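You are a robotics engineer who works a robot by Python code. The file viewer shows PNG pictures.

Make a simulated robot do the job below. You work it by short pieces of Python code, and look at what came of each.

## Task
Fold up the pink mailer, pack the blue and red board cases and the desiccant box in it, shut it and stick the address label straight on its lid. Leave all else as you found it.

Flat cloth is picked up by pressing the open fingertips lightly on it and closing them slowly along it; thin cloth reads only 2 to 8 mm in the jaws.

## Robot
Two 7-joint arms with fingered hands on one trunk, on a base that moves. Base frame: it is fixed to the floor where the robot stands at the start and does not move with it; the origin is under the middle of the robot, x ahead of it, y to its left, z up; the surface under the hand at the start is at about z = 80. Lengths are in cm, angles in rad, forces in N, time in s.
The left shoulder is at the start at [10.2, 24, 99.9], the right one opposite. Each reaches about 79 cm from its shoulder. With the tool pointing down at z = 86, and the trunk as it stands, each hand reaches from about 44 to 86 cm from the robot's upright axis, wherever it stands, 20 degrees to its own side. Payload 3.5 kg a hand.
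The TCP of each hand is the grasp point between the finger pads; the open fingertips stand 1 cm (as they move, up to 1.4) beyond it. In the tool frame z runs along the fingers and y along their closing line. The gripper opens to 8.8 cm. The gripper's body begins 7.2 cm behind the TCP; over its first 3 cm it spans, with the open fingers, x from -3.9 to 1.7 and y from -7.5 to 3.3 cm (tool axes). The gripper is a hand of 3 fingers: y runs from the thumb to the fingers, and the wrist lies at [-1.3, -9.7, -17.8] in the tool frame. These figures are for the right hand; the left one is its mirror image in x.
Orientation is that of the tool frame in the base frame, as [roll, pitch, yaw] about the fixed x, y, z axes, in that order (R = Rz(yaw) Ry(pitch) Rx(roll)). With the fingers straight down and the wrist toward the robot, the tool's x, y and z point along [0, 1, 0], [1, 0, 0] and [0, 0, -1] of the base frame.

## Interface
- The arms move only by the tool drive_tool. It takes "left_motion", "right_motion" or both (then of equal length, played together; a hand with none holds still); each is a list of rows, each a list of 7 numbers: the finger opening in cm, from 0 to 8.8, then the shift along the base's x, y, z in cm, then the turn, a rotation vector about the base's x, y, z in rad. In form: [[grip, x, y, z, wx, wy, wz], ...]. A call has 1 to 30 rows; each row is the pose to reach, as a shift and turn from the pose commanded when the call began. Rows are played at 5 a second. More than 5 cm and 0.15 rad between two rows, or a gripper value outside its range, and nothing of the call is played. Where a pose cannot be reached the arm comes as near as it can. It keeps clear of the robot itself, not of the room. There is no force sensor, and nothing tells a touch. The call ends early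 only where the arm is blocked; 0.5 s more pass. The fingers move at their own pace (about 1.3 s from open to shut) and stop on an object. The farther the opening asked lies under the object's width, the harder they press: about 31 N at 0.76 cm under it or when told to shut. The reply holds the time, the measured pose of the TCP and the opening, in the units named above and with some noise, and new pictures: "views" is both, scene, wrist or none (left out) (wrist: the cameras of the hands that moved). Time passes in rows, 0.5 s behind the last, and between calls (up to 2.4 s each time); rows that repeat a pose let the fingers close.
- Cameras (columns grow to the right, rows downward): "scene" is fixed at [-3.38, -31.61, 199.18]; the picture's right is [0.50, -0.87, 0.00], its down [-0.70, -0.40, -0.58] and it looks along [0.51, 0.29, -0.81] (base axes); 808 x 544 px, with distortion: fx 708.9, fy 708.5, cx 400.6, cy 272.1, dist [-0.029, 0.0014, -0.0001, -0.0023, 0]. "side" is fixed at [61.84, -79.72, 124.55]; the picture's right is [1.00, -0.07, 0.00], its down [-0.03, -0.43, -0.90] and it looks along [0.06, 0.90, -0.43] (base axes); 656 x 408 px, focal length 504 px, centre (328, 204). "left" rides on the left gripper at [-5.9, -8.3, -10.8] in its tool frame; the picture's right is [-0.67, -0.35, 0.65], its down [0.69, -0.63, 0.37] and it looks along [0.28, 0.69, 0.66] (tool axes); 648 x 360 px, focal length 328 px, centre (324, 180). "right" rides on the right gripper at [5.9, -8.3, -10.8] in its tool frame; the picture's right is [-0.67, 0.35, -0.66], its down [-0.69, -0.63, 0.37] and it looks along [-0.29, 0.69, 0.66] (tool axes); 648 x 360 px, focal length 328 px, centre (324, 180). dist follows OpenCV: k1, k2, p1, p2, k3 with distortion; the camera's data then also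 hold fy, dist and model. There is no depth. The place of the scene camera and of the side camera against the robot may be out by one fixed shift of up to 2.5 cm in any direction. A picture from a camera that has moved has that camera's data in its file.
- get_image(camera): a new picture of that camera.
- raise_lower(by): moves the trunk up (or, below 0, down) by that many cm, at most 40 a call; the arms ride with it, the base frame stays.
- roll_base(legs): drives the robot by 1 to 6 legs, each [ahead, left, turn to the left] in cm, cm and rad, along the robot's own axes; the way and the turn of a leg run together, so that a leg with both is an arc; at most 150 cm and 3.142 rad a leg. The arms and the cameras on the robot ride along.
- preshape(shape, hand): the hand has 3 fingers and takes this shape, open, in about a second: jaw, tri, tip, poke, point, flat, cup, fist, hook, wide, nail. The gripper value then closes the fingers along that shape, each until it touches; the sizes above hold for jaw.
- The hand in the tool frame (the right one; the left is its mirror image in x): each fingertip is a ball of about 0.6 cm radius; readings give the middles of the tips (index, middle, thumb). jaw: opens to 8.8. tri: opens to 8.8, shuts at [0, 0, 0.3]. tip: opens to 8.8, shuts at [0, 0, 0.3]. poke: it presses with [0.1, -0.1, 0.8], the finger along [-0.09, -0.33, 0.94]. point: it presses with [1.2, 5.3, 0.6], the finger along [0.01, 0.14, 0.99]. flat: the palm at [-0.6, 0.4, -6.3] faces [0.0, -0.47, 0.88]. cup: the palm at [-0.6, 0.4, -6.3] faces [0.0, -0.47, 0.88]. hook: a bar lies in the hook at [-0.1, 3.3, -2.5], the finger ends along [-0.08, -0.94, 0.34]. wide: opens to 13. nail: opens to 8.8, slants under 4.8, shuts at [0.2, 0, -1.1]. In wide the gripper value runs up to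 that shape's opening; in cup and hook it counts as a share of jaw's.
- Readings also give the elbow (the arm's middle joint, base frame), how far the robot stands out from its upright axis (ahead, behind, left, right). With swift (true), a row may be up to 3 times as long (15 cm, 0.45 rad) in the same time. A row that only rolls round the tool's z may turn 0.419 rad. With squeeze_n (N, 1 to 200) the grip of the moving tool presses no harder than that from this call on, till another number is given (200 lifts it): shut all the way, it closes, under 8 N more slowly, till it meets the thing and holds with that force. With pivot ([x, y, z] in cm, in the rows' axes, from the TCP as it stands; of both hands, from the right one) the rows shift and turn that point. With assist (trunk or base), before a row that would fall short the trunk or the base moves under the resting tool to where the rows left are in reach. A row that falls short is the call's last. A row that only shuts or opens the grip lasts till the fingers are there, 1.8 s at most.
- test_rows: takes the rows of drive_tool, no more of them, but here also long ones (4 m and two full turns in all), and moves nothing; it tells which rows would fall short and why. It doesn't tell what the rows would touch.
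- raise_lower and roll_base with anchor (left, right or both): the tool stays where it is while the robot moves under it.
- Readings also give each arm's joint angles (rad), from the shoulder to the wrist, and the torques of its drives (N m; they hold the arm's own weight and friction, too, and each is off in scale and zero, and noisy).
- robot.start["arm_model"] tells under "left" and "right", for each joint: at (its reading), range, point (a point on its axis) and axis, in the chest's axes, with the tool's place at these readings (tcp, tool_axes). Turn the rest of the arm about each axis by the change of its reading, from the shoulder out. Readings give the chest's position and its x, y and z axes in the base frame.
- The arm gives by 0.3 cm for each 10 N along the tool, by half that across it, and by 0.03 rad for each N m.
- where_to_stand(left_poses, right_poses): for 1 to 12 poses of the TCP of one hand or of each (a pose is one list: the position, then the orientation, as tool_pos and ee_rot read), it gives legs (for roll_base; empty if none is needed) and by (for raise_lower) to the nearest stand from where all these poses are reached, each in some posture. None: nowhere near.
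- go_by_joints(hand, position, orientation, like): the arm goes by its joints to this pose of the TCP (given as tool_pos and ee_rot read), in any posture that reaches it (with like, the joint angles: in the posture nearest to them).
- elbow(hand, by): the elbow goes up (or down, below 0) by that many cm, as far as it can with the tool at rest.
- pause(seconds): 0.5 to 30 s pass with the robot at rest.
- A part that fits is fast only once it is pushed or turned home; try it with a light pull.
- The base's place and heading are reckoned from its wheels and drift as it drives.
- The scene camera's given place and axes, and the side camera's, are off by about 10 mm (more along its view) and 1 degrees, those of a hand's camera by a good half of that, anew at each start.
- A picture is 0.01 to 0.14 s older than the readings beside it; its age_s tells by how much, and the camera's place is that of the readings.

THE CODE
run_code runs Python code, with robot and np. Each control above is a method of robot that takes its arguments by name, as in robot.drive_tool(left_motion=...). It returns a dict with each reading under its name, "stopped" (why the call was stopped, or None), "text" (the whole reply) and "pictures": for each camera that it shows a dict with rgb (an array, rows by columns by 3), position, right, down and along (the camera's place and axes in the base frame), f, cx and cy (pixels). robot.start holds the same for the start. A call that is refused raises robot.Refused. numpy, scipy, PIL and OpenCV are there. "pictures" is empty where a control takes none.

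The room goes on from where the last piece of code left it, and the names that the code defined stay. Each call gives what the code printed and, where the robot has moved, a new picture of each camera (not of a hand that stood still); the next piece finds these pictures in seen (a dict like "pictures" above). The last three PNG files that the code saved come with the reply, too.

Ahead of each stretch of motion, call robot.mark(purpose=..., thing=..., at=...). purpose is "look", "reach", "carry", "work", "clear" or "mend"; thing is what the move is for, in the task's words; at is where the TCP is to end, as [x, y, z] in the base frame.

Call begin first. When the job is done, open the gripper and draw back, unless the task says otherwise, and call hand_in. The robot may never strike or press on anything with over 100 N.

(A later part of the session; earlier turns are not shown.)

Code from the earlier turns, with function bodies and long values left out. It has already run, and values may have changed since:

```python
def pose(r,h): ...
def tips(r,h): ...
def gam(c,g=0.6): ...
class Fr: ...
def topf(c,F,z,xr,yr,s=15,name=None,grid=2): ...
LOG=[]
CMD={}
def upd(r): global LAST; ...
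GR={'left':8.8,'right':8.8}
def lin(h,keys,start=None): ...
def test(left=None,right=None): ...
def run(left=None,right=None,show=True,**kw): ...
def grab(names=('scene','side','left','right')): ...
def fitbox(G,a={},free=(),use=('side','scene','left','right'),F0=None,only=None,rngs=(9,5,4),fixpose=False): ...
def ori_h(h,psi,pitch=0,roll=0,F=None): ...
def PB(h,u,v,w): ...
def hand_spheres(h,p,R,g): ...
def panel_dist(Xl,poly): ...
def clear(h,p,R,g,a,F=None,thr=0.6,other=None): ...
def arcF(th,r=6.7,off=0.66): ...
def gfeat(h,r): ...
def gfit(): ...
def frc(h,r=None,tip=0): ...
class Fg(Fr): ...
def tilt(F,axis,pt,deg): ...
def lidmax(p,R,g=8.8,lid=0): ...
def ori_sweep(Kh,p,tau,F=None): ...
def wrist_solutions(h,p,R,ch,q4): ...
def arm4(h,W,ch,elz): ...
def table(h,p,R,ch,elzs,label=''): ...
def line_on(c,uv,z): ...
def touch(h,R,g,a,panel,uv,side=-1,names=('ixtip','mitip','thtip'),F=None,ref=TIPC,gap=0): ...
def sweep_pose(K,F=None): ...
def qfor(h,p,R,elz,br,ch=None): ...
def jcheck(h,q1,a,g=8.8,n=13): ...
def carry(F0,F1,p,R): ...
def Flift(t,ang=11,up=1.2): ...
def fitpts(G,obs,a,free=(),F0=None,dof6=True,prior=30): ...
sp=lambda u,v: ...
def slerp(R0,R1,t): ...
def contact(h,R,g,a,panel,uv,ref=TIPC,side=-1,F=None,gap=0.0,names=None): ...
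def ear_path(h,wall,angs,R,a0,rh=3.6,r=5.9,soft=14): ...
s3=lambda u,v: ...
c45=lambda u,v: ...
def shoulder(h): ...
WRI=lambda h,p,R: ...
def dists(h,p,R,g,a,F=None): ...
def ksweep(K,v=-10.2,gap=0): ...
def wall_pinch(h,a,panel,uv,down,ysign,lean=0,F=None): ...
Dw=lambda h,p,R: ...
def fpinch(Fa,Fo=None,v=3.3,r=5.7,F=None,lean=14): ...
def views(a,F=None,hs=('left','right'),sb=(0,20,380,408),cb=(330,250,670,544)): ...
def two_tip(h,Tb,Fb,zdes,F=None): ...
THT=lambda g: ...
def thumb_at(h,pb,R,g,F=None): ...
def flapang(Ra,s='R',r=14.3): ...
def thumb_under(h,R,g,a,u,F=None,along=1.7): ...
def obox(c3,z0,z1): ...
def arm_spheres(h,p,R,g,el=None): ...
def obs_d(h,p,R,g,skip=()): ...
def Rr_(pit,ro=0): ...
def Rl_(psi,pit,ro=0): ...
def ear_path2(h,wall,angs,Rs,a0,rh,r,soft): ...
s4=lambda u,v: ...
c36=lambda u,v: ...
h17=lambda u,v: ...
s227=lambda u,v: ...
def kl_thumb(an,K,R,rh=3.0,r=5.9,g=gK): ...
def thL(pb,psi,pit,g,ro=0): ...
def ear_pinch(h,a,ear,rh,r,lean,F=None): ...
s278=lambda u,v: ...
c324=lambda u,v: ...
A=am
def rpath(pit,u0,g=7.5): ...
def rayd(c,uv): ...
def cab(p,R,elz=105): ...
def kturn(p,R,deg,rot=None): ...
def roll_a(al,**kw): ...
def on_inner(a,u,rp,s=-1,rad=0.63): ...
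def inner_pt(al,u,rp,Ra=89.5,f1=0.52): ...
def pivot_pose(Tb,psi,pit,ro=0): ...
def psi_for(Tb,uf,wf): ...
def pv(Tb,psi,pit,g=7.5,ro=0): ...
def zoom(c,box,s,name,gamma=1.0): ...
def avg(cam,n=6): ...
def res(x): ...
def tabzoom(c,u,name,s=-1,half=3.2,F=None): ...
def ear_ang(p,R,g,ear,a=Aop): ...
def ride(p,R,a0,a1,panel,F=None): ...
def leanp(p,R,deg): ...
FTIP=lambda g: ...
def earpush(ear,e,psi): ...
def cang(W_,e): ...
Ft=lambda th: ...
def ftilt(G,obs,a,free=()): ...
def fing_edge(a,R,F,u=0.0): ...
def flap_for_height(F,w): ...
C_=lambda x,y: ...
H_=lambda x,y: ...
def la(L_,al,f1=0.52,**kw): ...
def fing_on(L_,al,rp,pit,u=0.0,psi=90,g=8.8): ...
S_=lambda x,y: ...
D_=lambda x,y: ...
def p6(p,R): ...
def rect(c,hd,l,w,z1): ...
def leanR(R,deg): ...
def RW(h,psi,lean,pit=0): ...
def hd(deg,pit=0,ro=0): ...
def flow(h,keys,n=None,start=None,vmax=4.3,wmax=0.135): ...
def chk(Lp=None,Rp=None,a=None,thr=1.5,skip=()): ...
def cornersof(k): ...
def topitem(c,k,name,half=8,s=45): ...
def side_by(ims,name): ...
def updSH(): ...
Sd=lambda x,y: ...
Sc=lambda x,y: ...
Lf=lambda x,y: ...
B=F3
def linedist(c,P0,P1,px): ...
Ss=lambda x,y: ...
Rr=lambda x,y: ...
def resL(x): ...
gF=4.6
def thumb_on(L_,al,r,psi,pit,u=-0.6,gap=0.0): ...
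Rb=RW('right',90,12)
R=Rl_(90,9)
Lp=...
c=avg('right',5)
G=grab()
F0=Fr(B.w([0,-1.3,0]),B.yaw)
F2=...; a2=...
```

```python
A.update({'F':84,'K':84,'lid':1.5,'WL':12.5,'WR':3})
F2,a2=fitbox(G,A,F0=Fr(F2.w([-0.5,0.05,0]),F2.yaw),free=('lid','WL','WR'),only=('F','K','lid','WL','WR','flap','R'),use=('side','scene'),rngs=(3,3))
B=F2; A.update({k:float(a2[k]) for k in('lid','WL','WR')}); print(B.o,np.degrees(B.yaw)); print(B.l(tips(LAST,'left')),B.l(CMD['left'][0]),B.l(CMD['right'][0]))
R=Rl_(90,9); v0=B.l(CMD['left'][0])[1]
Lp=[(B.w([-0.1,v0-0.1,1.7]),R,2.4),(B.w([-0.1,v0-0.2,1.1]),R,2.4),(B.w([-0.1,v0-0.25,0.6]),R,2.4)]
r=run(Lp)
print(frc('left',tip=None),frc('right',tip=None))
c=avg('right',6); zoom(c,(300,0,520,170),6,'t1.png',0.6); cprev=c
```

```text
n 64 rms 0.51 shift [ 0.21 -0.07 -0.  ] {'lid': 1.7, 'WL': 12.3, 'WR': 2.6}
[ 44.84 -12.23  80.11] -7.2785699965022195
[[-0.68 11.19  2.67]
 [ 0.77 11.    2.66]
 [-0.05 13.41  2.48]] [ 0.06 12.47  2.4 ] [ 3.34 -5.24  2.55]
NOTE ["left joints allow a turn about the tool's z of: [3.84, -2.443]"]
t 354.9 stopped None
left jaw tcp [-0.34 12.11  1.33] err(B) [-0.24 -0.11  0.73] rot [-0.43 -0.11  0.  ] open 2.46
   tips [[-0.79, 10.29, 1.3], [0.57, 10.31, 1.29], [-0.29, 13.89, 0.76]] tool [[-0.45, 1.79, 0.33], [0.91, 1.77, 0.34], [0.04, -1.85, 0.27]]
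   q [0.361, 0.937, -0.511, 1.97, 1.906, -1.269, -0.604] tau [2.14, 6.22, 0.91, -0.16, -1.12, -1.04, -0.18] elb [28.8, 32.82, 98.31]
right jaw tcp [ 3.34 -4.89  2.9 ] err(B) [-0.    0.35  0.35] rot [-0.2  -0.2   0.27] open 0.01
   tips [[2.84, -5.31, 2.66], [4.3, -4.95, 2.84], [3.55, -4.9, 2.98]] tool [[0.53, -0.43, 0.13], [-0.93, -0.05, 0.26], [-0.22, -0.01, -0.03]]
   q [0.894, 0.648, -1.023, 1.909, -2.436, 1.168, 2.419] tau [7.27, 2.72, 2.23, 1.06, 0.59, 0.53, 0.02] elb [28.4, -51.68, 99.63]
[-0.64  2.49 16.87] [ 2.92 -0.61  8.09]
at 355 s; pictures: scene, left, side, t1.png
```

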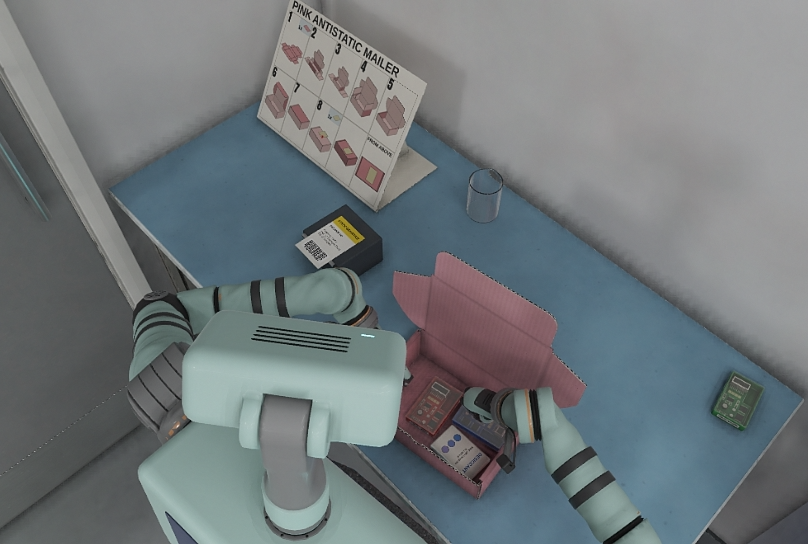

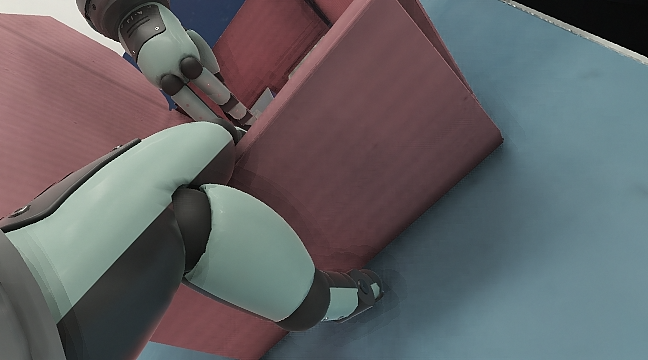

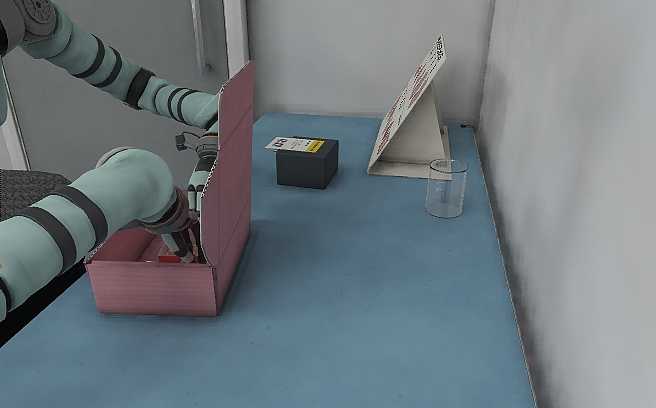

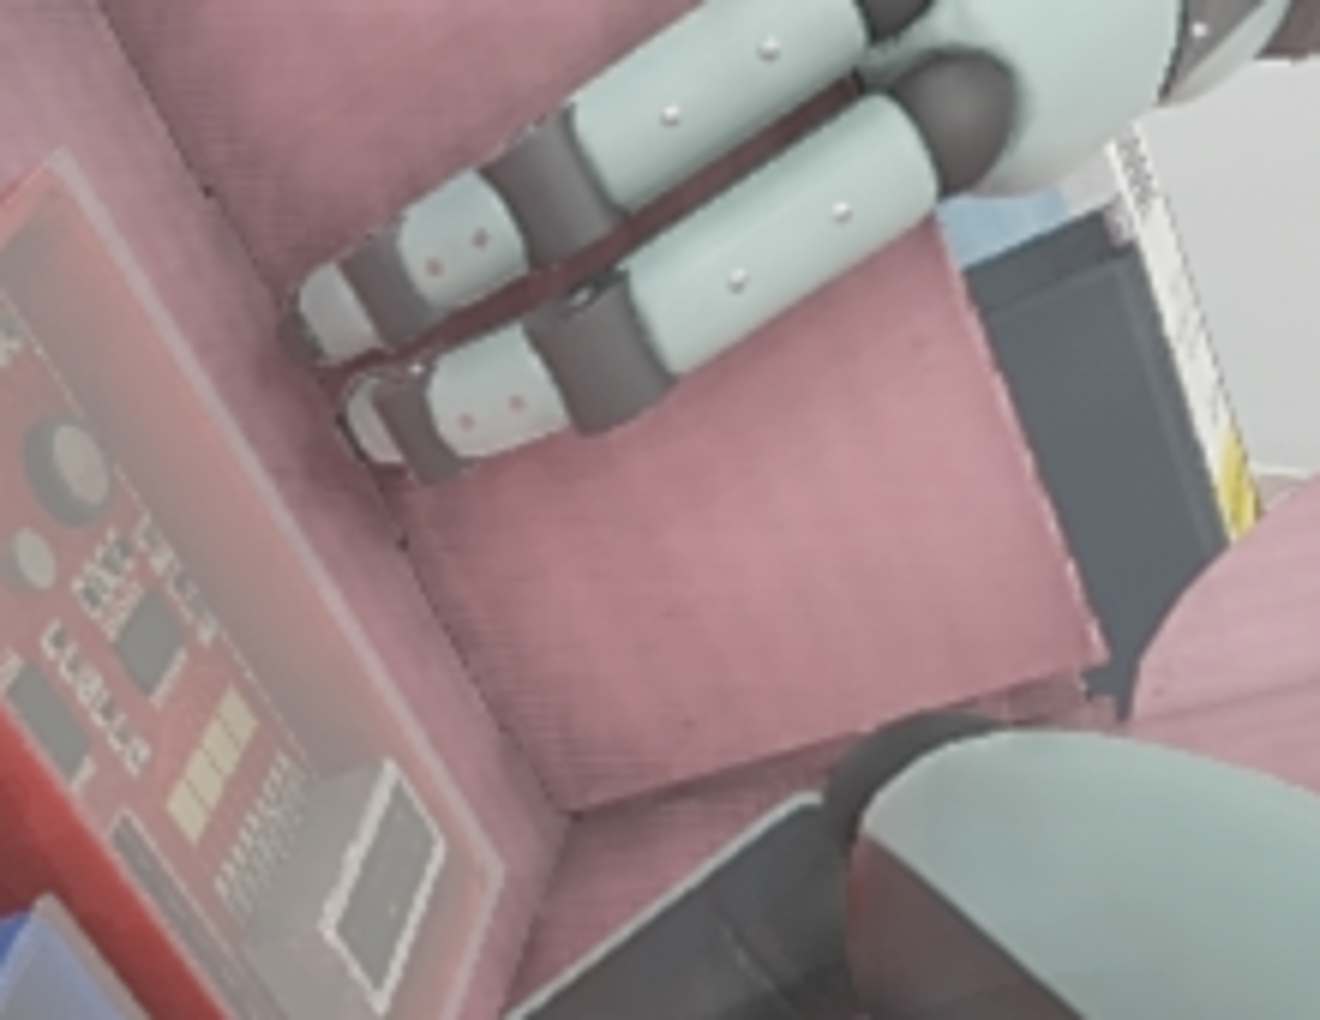

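```python
R=Rl_(90,8)
r=run([(B.w([-0.1,12.15,0.0]),R,2.4),(B.w([-0.1,12.15,-0.55]),R,2.4)],show=False); print(B.l(pose(r,'left')[0]),frc('left',tip=None),B.l(tips(r,'left')))
c1=avg('right',6)
r=run([(CMD['left'][0],R,0)],squeeze_n=20); print(frc('left',tip=None))
c2=avg('right',6)
side_by([zoom(c_,(355,70,405,145),12,'x.png',0.6) for c_ in(cprev,c1,c2)],'t1.png')
```

```text
NOTE ["left joints allow a turn about the tool's z of: [3.84, -2.443]"]
[-0.34 11.97  1.3 ] [ 0.61  4.2  47.23] [[-0.79 10.15  1.26]
 [ 0.57 10.17  1.25]
 [-0.3  13.75  0.74]]
NOTE ["left joints allow a turn about the tool's z of: [3.84, -2.443]"]
t 357.0 stopped None
left jaw tcp [-0.36 11.96  1.38] err(B) [-0.26 -0.19  1.93] rot [-0.8  -0.34  0.11] open 0.54
   tips [[-1.06, 11.01, 1.29], [0.69, 11.01, 1.23], [-0.42, 12.66, 1.1]] tool [[-0.71, 0.92, 0.23], [1.04, 0.92, 0.3], [-0.06, -0.74, 0.17]]
   q [0.37, 0.932, -0.522, 1.963, 1.89, -1.269, -0.593] tau [-7.05, 7.05, -7.32, -5.76, -3.67, -3.67, -0.4] elb [28.99, 32.86, 97.99]
right jaw tcp [ 3.1  -5.07  2.91] err(B) [-0.24  0.17  0.36] rot [-0.09 -0.15  0.29] open 0.01
   tips [[2.6, -5.49, 2.67], [4.06, -5.13, 2.85], [3.31, -5.08, 2.99]] tool [[0.53, -0.43, 0.13], [-0.93, -0.05, 0.26], [-0.22, -0.01, -0.03]]
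   q [0.892, 0.648, -1.025, 1.908, -2.435, 1.166, 2.417] tau [8.1, 3.03, 3.72, 1.4, 0.05, 0.08, 0.02] elb [28.34, -51.48, 99.56]
[ 0.68  2.68 45.78]
at 357 s; pictures: scene, left, side, x.png, t1.png
```

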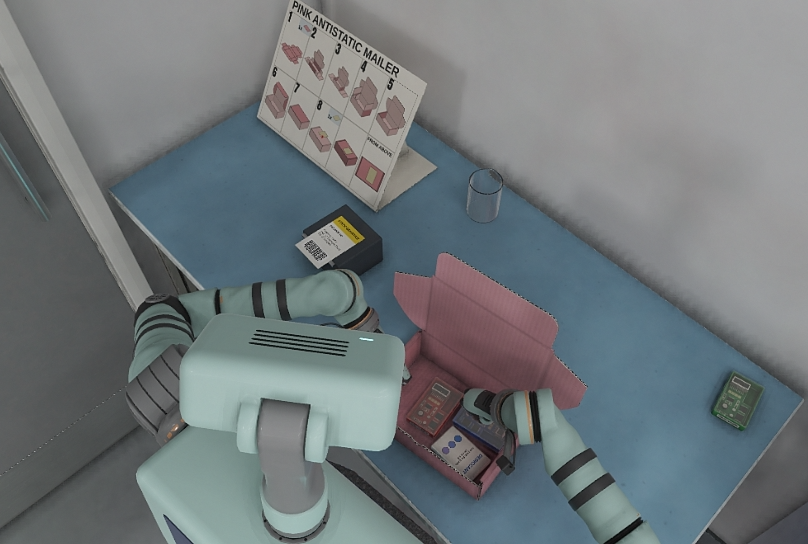

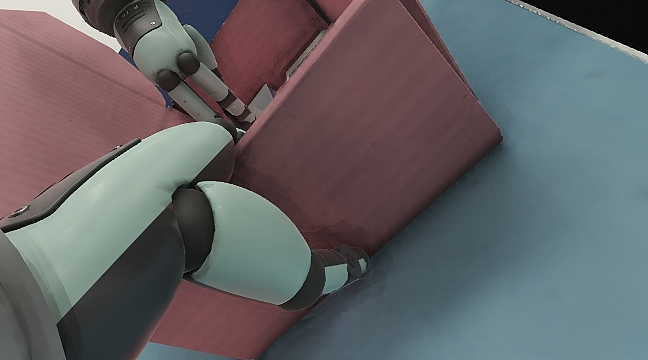

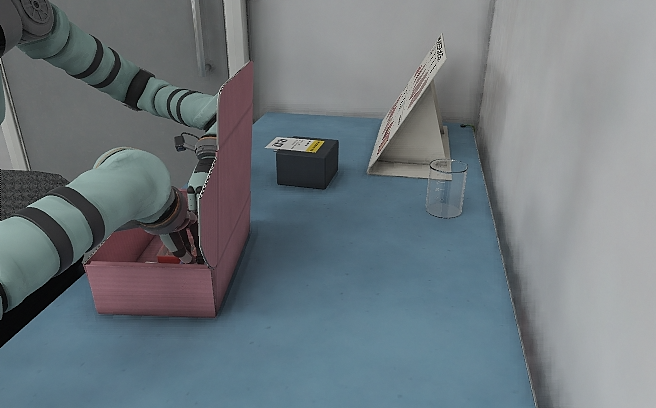

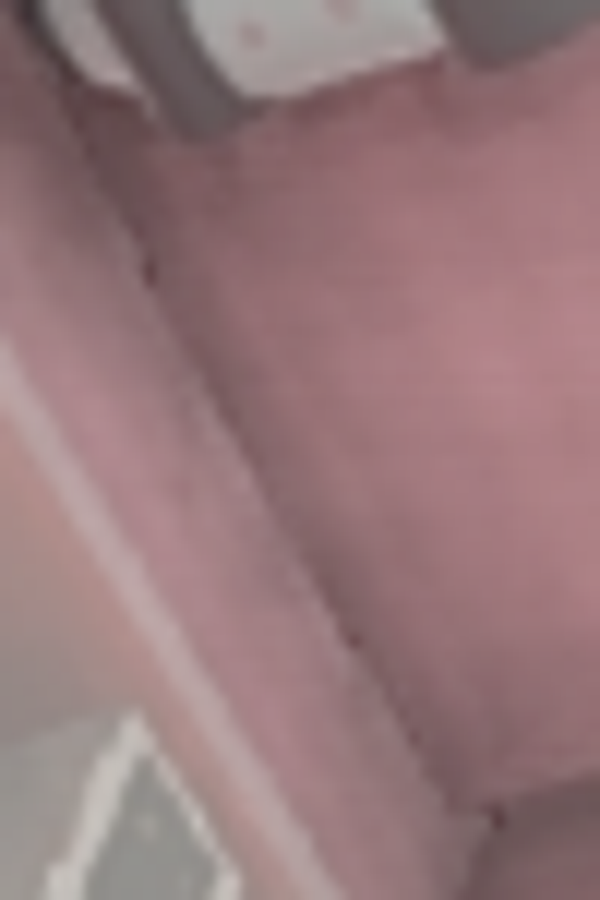

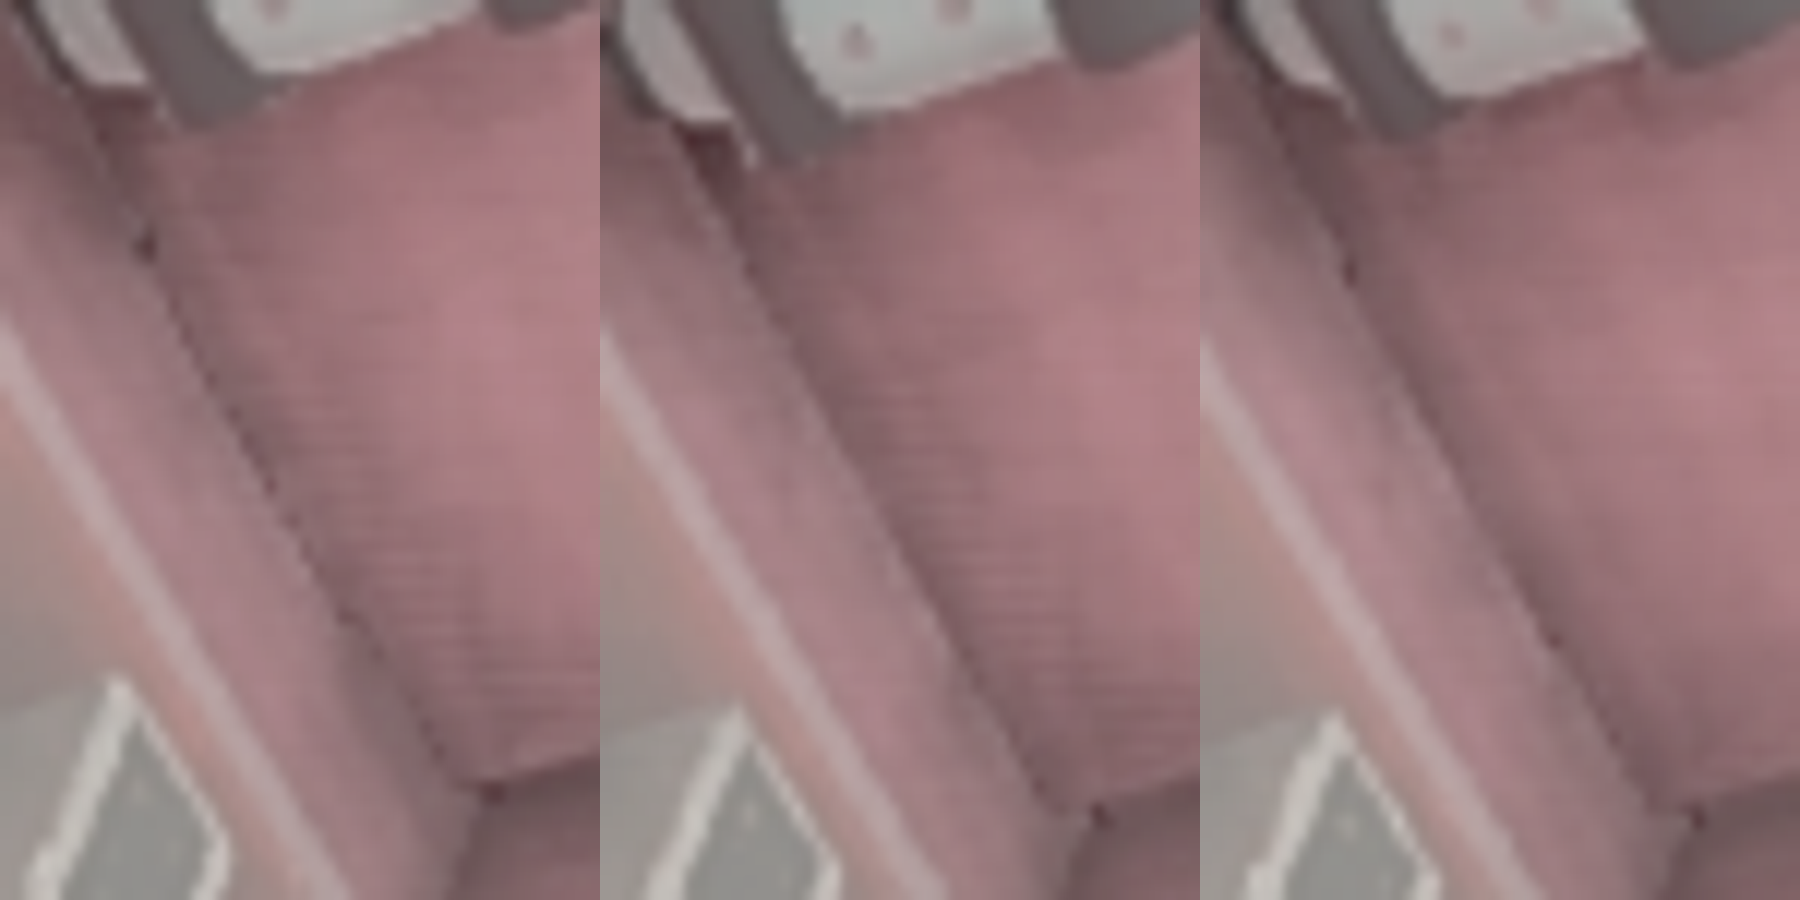

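```python
G=grab(); G['scene']=avg('scene',6); G['side']=avg('side',6)
F2,a2=fitbox(G,A,free=('lid','WL','WR'),only=('F','K','lid','WL','WR','flap','R'),use=('side','scene'),rngs=(3,3))
side_by([topf(gam(G['right'],0.6),F2,1.85,(-9,9),(-13,8),42,None,grid=1),topf(gam(G['scene'],0.6),F2,1.85,(-9,9),(-13,8),42,None,grid=1)],'t1.png')
print(B.l(F2.o),F2.l(tips(LAST,'left')))
```

```text
n 64 rms 0.51 shift [ 0.01 -0.2  -0.16] {'lid': 2.0, 'WL': 13.0, 'WR': 3.1}
[ 0.04 -0.2   0.  ] [[-1.13 11.21  1.29]
 [ 0.62 11.21  1.23]
 [-0.49 12.86  1.1 ]]
at 357 s; pictures: t1.png
```

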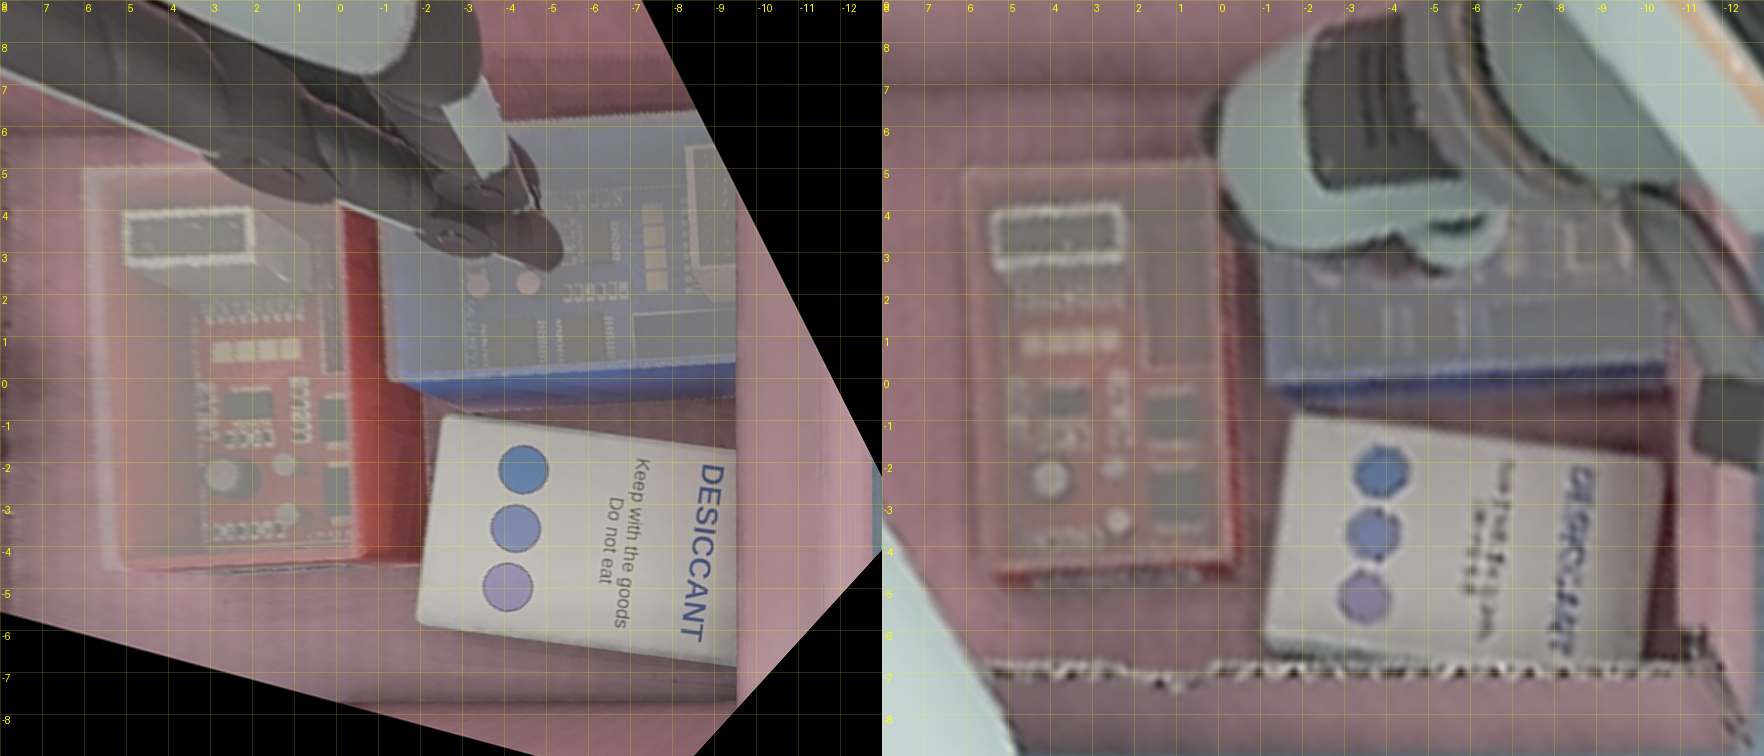

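```python
B=F2; A.update({k:float(a2[k]) for k in('lid','WL','WR')}); A.update({'L1':90,'L2':90})
pl=B.l(CMD['left'][0]); pr=B.l(CMD['right'][0]); print(pl,pr)
Lp=[(B.w([pl[0],pl[1]-0.1,0.2]),CMD['left'][1],0),(B.w([pl[0],pl[1]-0.1,0.7]),CMD['left'][1],0)]
Rp=[(B.w([pr[0],pr[1]+0.6,2.65]),Rb,0),(B.w([pr[0],pr[1]+1.3,2.65]),Rb,0),(B.w([pr[0],pr[1]+1.9,2.65]),Rb,0),(B.w([pr[0],pr[1]+1.9,3.3]),Rb,0)]
R9=Rr_(9)
Rq=flow('right',[(B.w([2.8,-4,8.5]),Rb,0),(B.w([1.8,-8,11.3]),RW('right',90,6,4),0),(B.w([1.0,-12.0,10.3]),R9,0),(B.w([1.0,-12.05,8.3]),R9,0)],start=Rp[-1])
Rq=[(p,R,2.6) for p,R,g in Rq]
chk(Lp,Rp+Rq,thr=0.9); t_=test(Lp,Rp+Rq)
if t_['text'].startswith('every row'):
    robot.mark(purpose='mend',thing='blue board case',at=list(Rp[2][0]))
    r=run(Lp,Rp,show=False)
    robot.mark(purpose='mend',thing='right side wall of the pink mailer',at=list(B.w([1,-12,1.3])))
    r=run(None,Rq); print(frc('left',tip=None),frc('right',tip=None))
    G=grab(); views(A,sb=(40,40,340,340),cb=(300,220,640,520))
```

```text
[-0.17 12.35 -0.55] [ 3.32 -5.03  2.55]
0 L [-0.2 12.2  0.2] Dw37 ['table:thtip -0.84', 'base:ixtip -0.54', 'FL:palm -0.06', 'KL:palm -0.15', 'L:palm -0.38', 'L1:palm -0.85', 'L2:palm -0.98']  R [ 3.3 -4.4  2.7] Dw39 []
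1 L [-0.2 12.2  0.7] Dw37 ['table:thtip -0.34', 'base:ixtip -0.24', 'FL:ix0 -0.06', 'KL:mi0 -0.08', 'L:palm -0.34', 'L1:palm -0.87', 'L2:palm -0.87']  R [ 3.3 -3.7  2.7] Dw39 []
2 L [-0.2 12.2  0.7] Dw37 ['table:thtip -0.34', 'base:ixtip -0.24', 'FL:ix0 -0.06', 'KL:mi0 -0.08', 'L:palm -0.34', 'L1:palm -0.87', 'L2:palm -0.87']  R [ 3.3 -3.1  2.7] Dw39 []
3 L [-0.2 12.2  0.7] Dw37 ['table:thtip -0.34', 'base:ixtip -0.24', 'FL:ix0 -0.06', 'KL:mi0 -0.08', 'L:palm -0.34', 'L1:palm -0.87', 'L2:palm -0.87']  R [ 3.3 -3.1  3.3] Dw39 []
4 L [-0.2 12.2  0.7] Dw37 ['table:thtip -0.34', 'base:ixtip -0.24', 'FL:ix0 -0.06', 'KL:mi0 -0.08', 'L:palm -0.34', 'L1:palm -0.87', 'L2:palm -0.87']  R [ 3.2 -3.3  6. ] Dw38 []
5 L [-0.2 12.2  0.7] Dw37 ['table:thtip -0.34', 'base:ixtip -0.24', 'FL:ix0 -0.06', 'KL:mi0 -0.08', 'L:palm -0.34', 'L1:palm -0.87', 'L2:palm -0.87']  R [ 2.6 -4.6  9.4] Dw36 []
6 L [-0.2 12.2  0.7] Dw37 ['table:thtip -0.34', 'base:ixtip -0.24', 'FL:ix0 -0.06', 'KL:mi0 -0.08', 'L:palm -0.34', 'L1:palm -0.87', 'L2:palm -0.87']  R [ 1.7 -8.2 11.3] Dw35 []
7 L [-0.2 12.2  0.7] Dw37 ['table:thtip -0.34', 'base:ixtip -0.24', 'FL:ix0 -0.06', 'KL:mi0 -0.08', 'L:palm -0.34', 'L1:palm -0.87', 'L2:palm -0.87']  R [  1.  -12.   10.3] Dw36 []
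8 L [-0.2 12.2  0.7] Dw37 ['table:thtip -0.34', 'base:ixtip -0.24', 'FL:ix0 -0.06', 'KL:mi0 -0.08', 'L:palm -0.34', 'L1:palm -0.87', 'L2:palm -0.87']  R [  1.  -12.1   8.3] Dw36 ['R:thtip 0.89']
every row is in reach
left fingertips at the last pose, as now bent (base frame): [[45.2, -1.1, 80.8], [46.9, -1.4, 80.8], [46.1, 0.4, 80.6]]
right fingertips at the last pose, as now bent (base frame): [[43.7, -24.7, 88.4], [45.1, -24.5, 88.3], [44.4, -24.3, 88.5]]
NOTE ["left joints allow a turn about the tool's z of: [3.665, -2.443]", "right joints allow a turn about the tool's z of: [0.349, -4.014]"]
NOTE ["right joints allow a turn about the tool's z of: [0.698, -4.538]"]
t 359.7 stopped None
left jaw tcp [-0.4  12.25  1.37] err(B) [-0.23  0.    0.67] rot [-0.34 -0.29  0.06] open 0.47
   tips [[-1.12, 11.27, 1.15], [0.64, 11.3, 1.21], [-0.5, 13.0, 1.08]] tool [[-0.72, 0.94, 0.36], [1.04, 0.92, 0.3], [-0.1, -0.78, 0.18]]
   q [0.37, 0.939, -0.525, 1.981, 1.88, -1.267, -0.578] tau [2.66, 7.41, 1.2, -0.58, -1.43, -1.41, -0.09] elb [28.83, 32.91, 98.01]
right jaw tcp [  0.97 -12.27   8.37] err(B) [-0.03 -0.22  0.07] rot [-0.08 -0.34  0.25] open 2.6
   tips [[0.46, -10.42, 8.24], [1.88, -10.31, 8.35], [0.92, -14.2, 7.92]] tool [[0.5, 1.81, 0.41], [-0.92, 1.93, 0.33], [0.06, -1.98, 0.15]]
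   q [0.763, 0.876, -0.759, 1.998, -1.948, 1.244, 2.142] tau [10.03, 4.98, 5.71, 1.73, 0.14, -0.11, 0.01] elb [23.47, -57.65, 101.25]
[-0.32 -1.19 15.97] [ 0.5   1.05 -0.01]
at 360 s; pictures: scene, right, side, s.png, c.png, h.png
```

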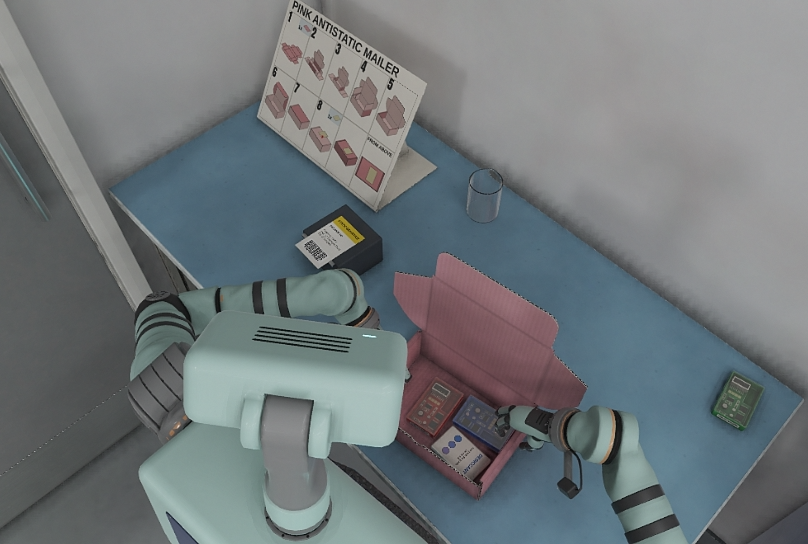

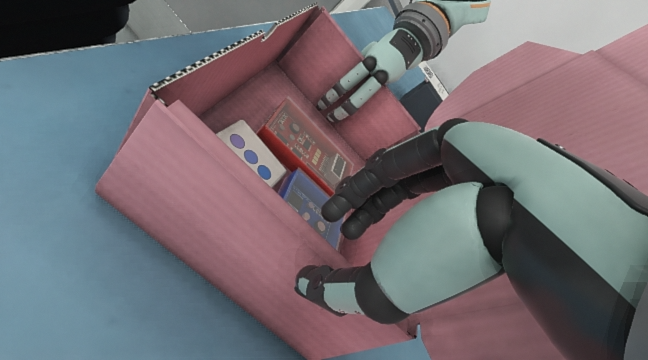

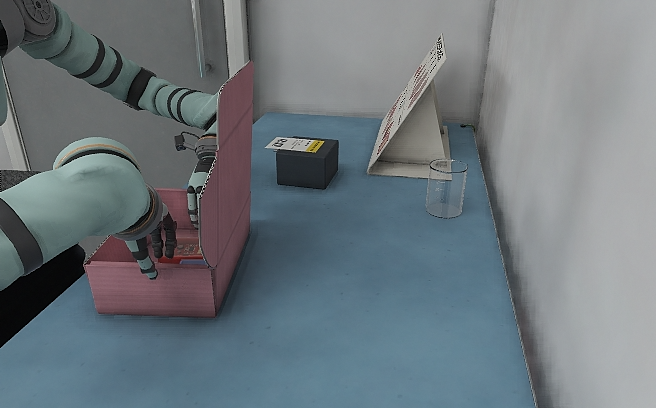

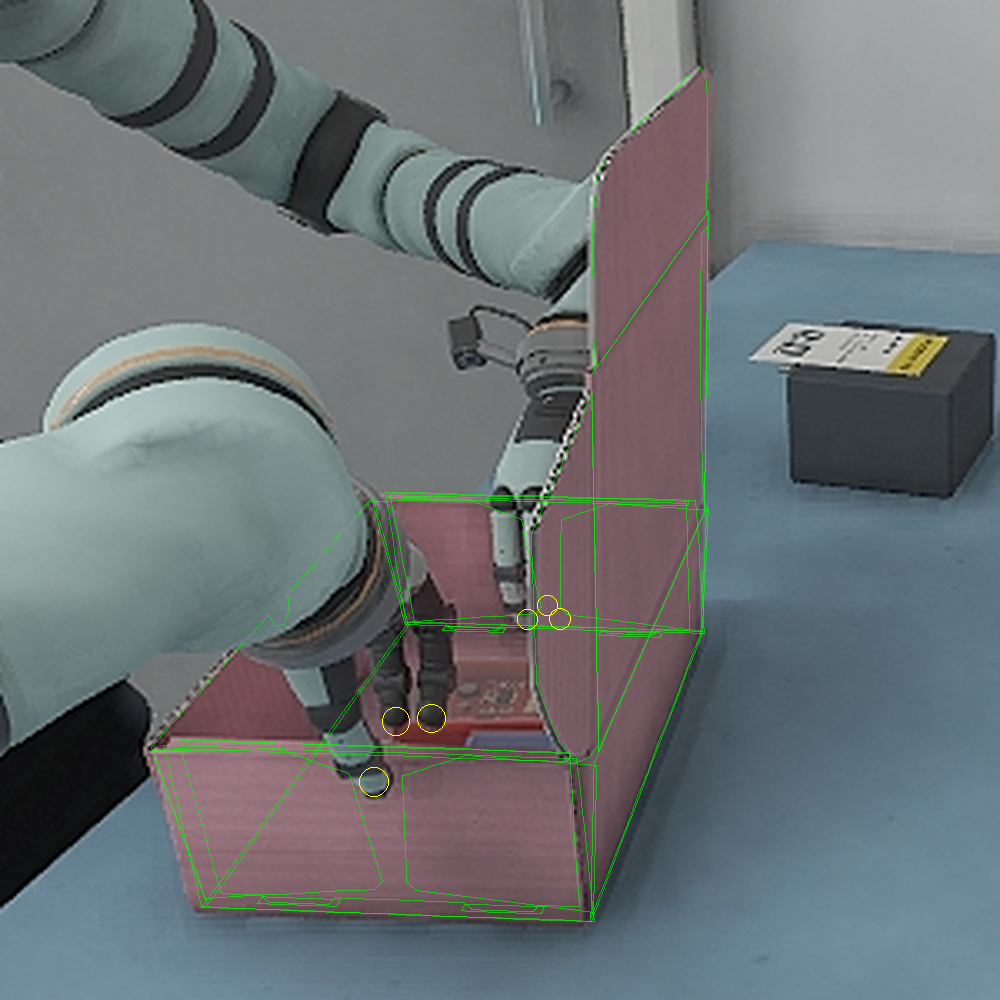

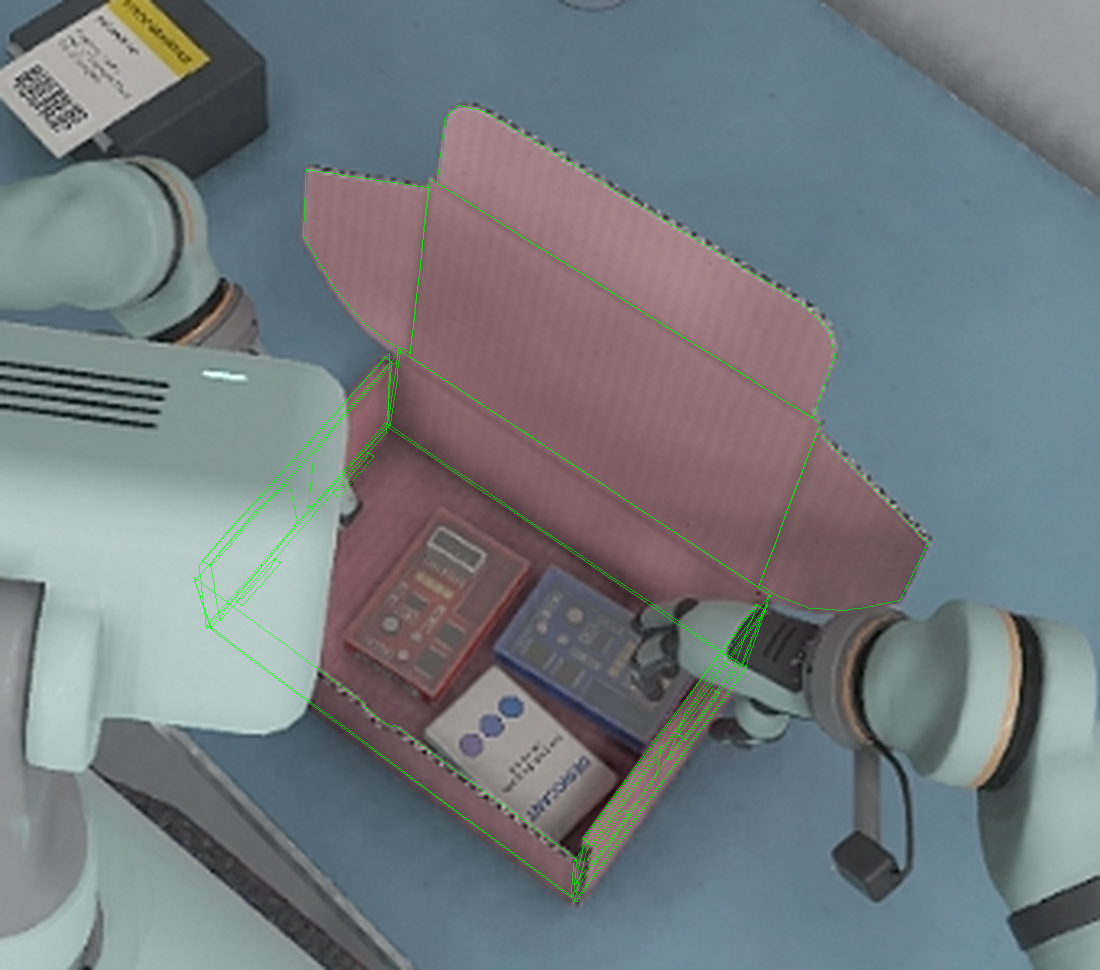

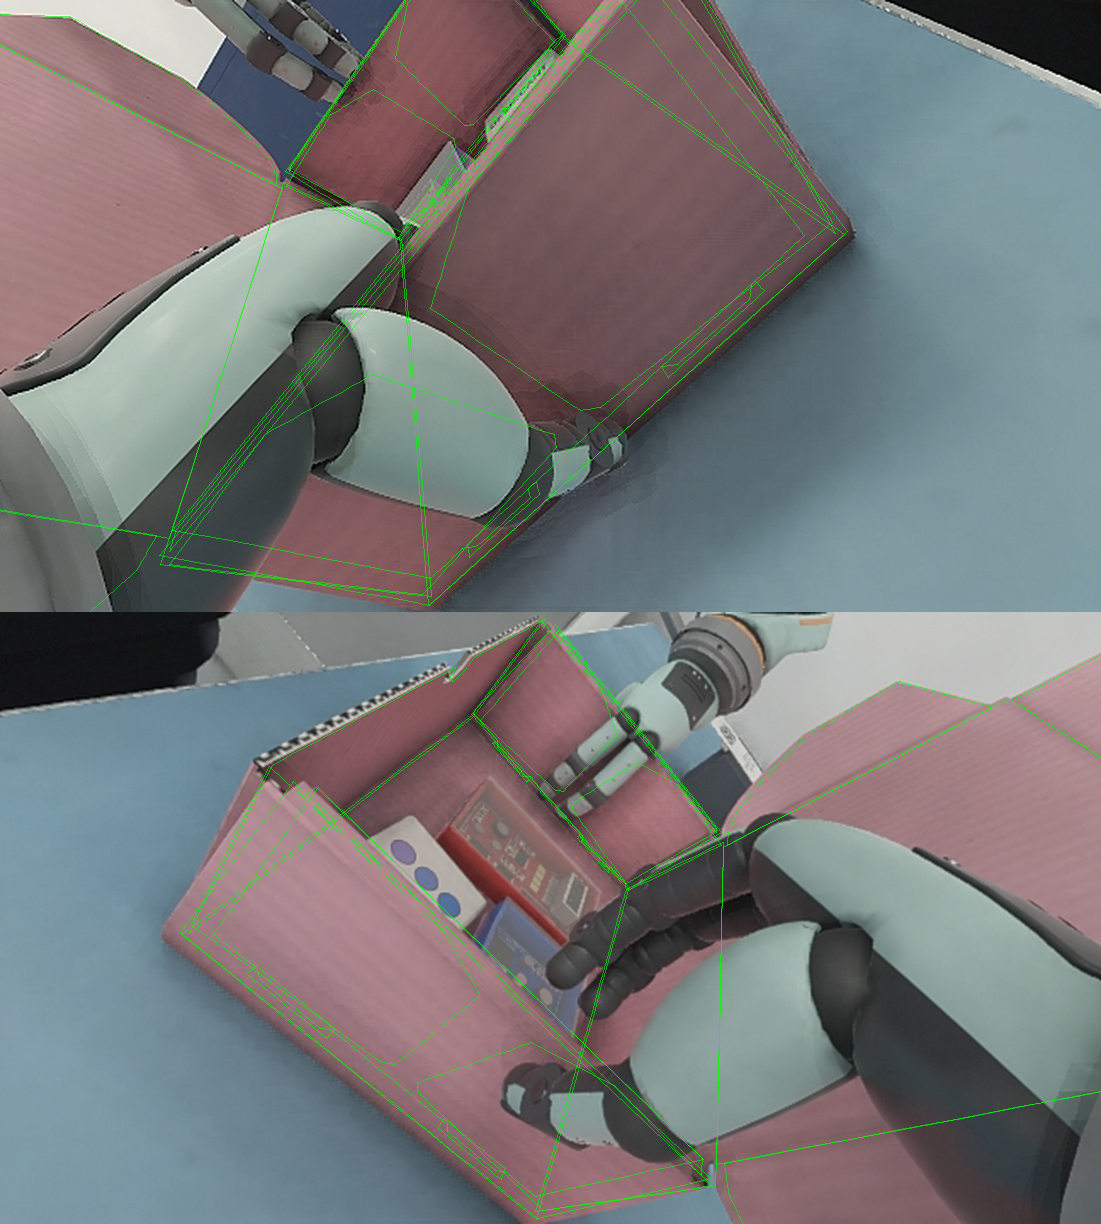

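```python
G['scene']=avg('scene',10); G['left']=avg('left',6); G['right']=avg('right',4)
F2,a2=fitbox(G,A,free=('lid','WL','WR'),only=('F','K','lid','WL','WR','flap','R'),use=('side','scene'),rngs=(3,3)); print(B.l(F2.o))
side_by([topf(gam(G['right'],0.6),F2,1.85,(-9,9),(-13,8),42,None,grid=1),topf(gam(G['scene'],0.6),F2,1.85,(-9,9),(-13,8),42,None,grid=1)],'t1.png')
zoom(G['left'],(200,0,350,150),7,'t2.png',0.6)
l=LOG[-2]; print(B.l(pose(l,'right')[0]),l['right_fingertips'])
```

```text
n 62 rms 0.22 shift [-0.08 -0.    0.05] {'lid': 1.7, 'WL': 12.3, 'WR': 3.1}
[-0.08 -0.02  0.  ]
[ 3.02 -3.06  3.52] [[0.53, -0.43, 0.13], [-0.93, -0.05, 0.26], [-0.22, -0.01, -0.03]]
at 360 s; pictures: t1.png, t2.png
```

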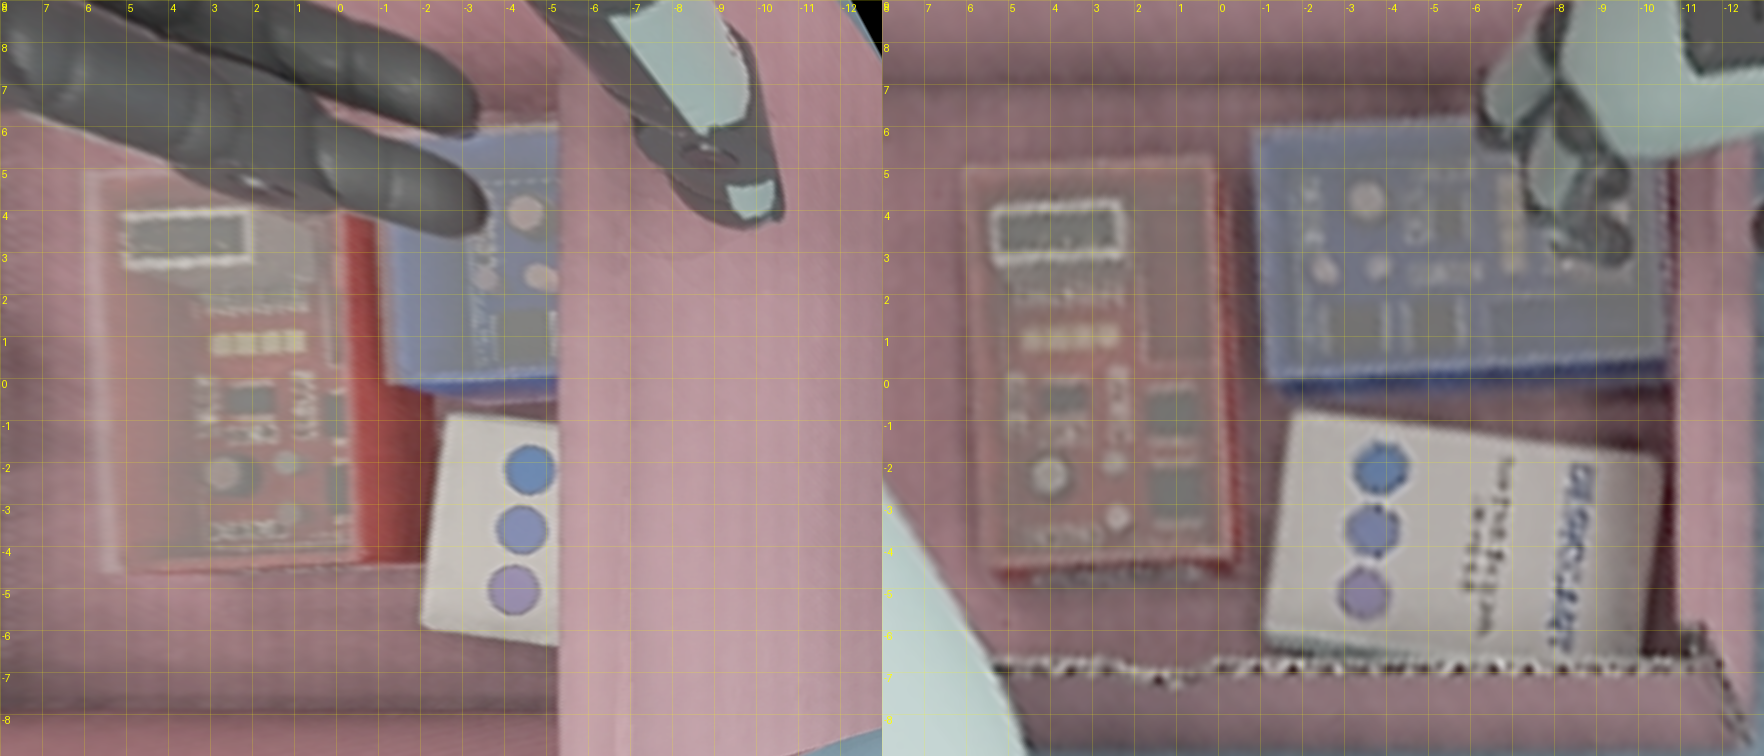

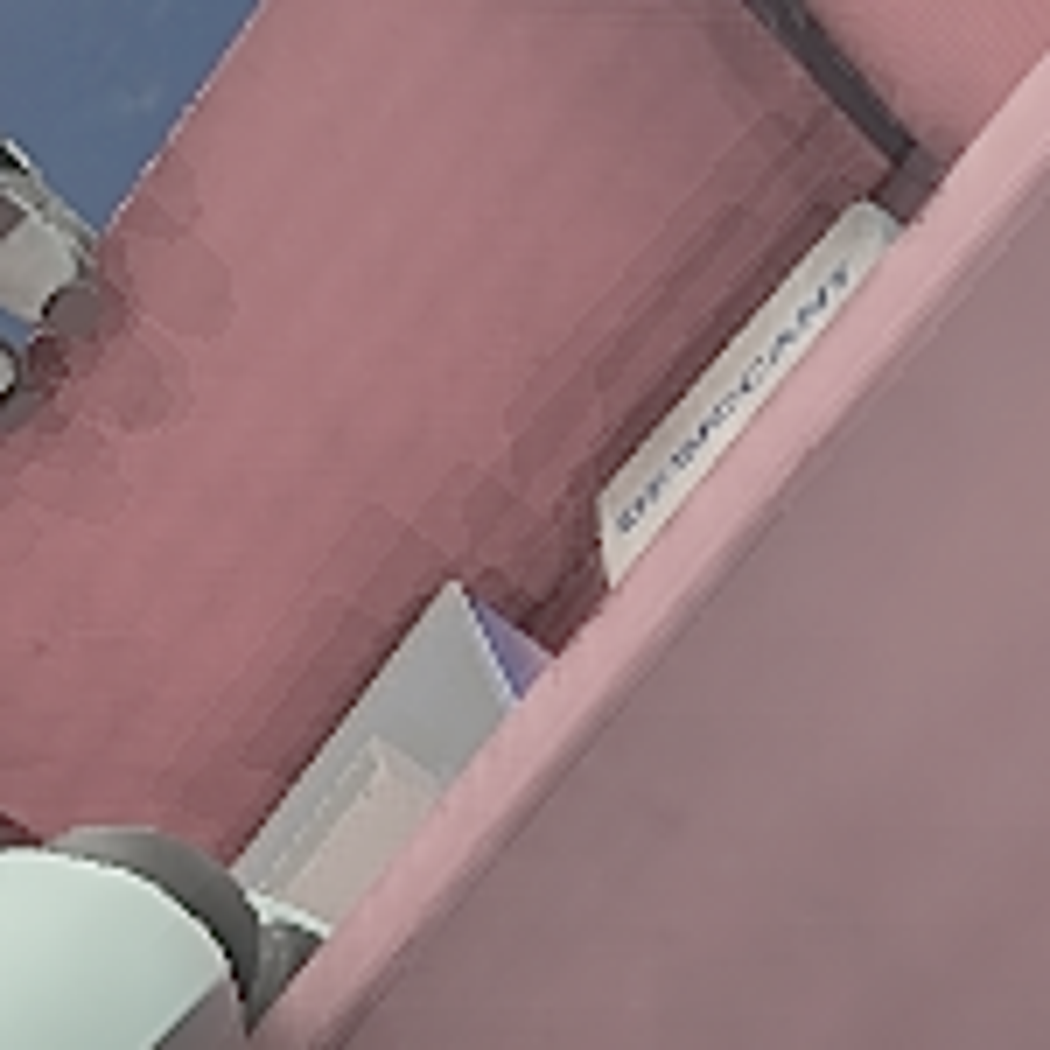

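```python
B=F2; A.update({k:float(a2[k]) for k in('lid','WL','WR')})
robot.mark(purpose='work',thing='right tabs of the pink mailer',at=list(B.w([0.3,-12,1.3])))
r=upd(robot.preshape(shape='wide',hand='right')); GR['right']=13
c0=avg('left',6)
R9=Rr_(9)
Rp=[(B.w([0.6,-11.85,5.5]),R9,13),(B.w([0.4,-11.85,2.8]),R9,13),(B.w([0.3,-11.85,1.6]),R9,13),(B.w([0.3,-11.85,0.8]),R9,13)]
r=run(None,Rp); print(frc('left',tip=None),frc('right',tip=None))
c1=avg('left',6)
side_by([zoom(c_,(255,40,315,110),12,'x.png',0.55) for c_ in(c0,c1)],'t1.png')
```

```text
NOTE ["right joints allow a turn about the tool's z of: [0.698, -4.363]"]
t 361.8 stopped None
left jaw tcp [-0.32 12.27  1.36] err(B) [-0.24  0.    0.66] rot [-0.34 -0.29  0.06] open 0.47
   tips [[-1.03, 11.28, 1.14], [0.73, 11.32, 1.2], [-0.42, 13.01, 1.07]] tool [[-0.72, 0.94, 0.36], [1.04, 0.92, 0.3], [-0.1, -0.78, 0.18]]
   q [0.372, 0.939, -0.525, 1.979, 1.88, -1.269, -0.578] tau [2.4, 7.53, 0.91, -0.8, -1.29, -1.67, -0.08] elb [29.2, 32.94, 98.06]
right wide tcp [  0.13 -11.62   1.22] err(B) [-0.17  0.23  0.42] rot [-0.26 -0.34  0.14] open 13.0
   tips [[-0.39, -4.77, 3.47], [1.15, -4.77, 3.43], [0.18, -18.86, 1.41]] tool [[0.49, 7.12, -1.18], [-1.05, 7.11, -1.13], [-0.03, -7.12, -1.29]]
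   q [0.665, 0.805, -0.838, 1.895, -2.0, 1.14, 2.054] tau [6.54, 6.35, 3.25, 0.26, -0.55, 0.28, -0.07] elb [21.94, -55.8, 98.35]
[ 1.22 -2.26 15.69] [0.55 2.71 7.26]
at 362 s; pictures: scene, right, side, x.png, t1.png
```

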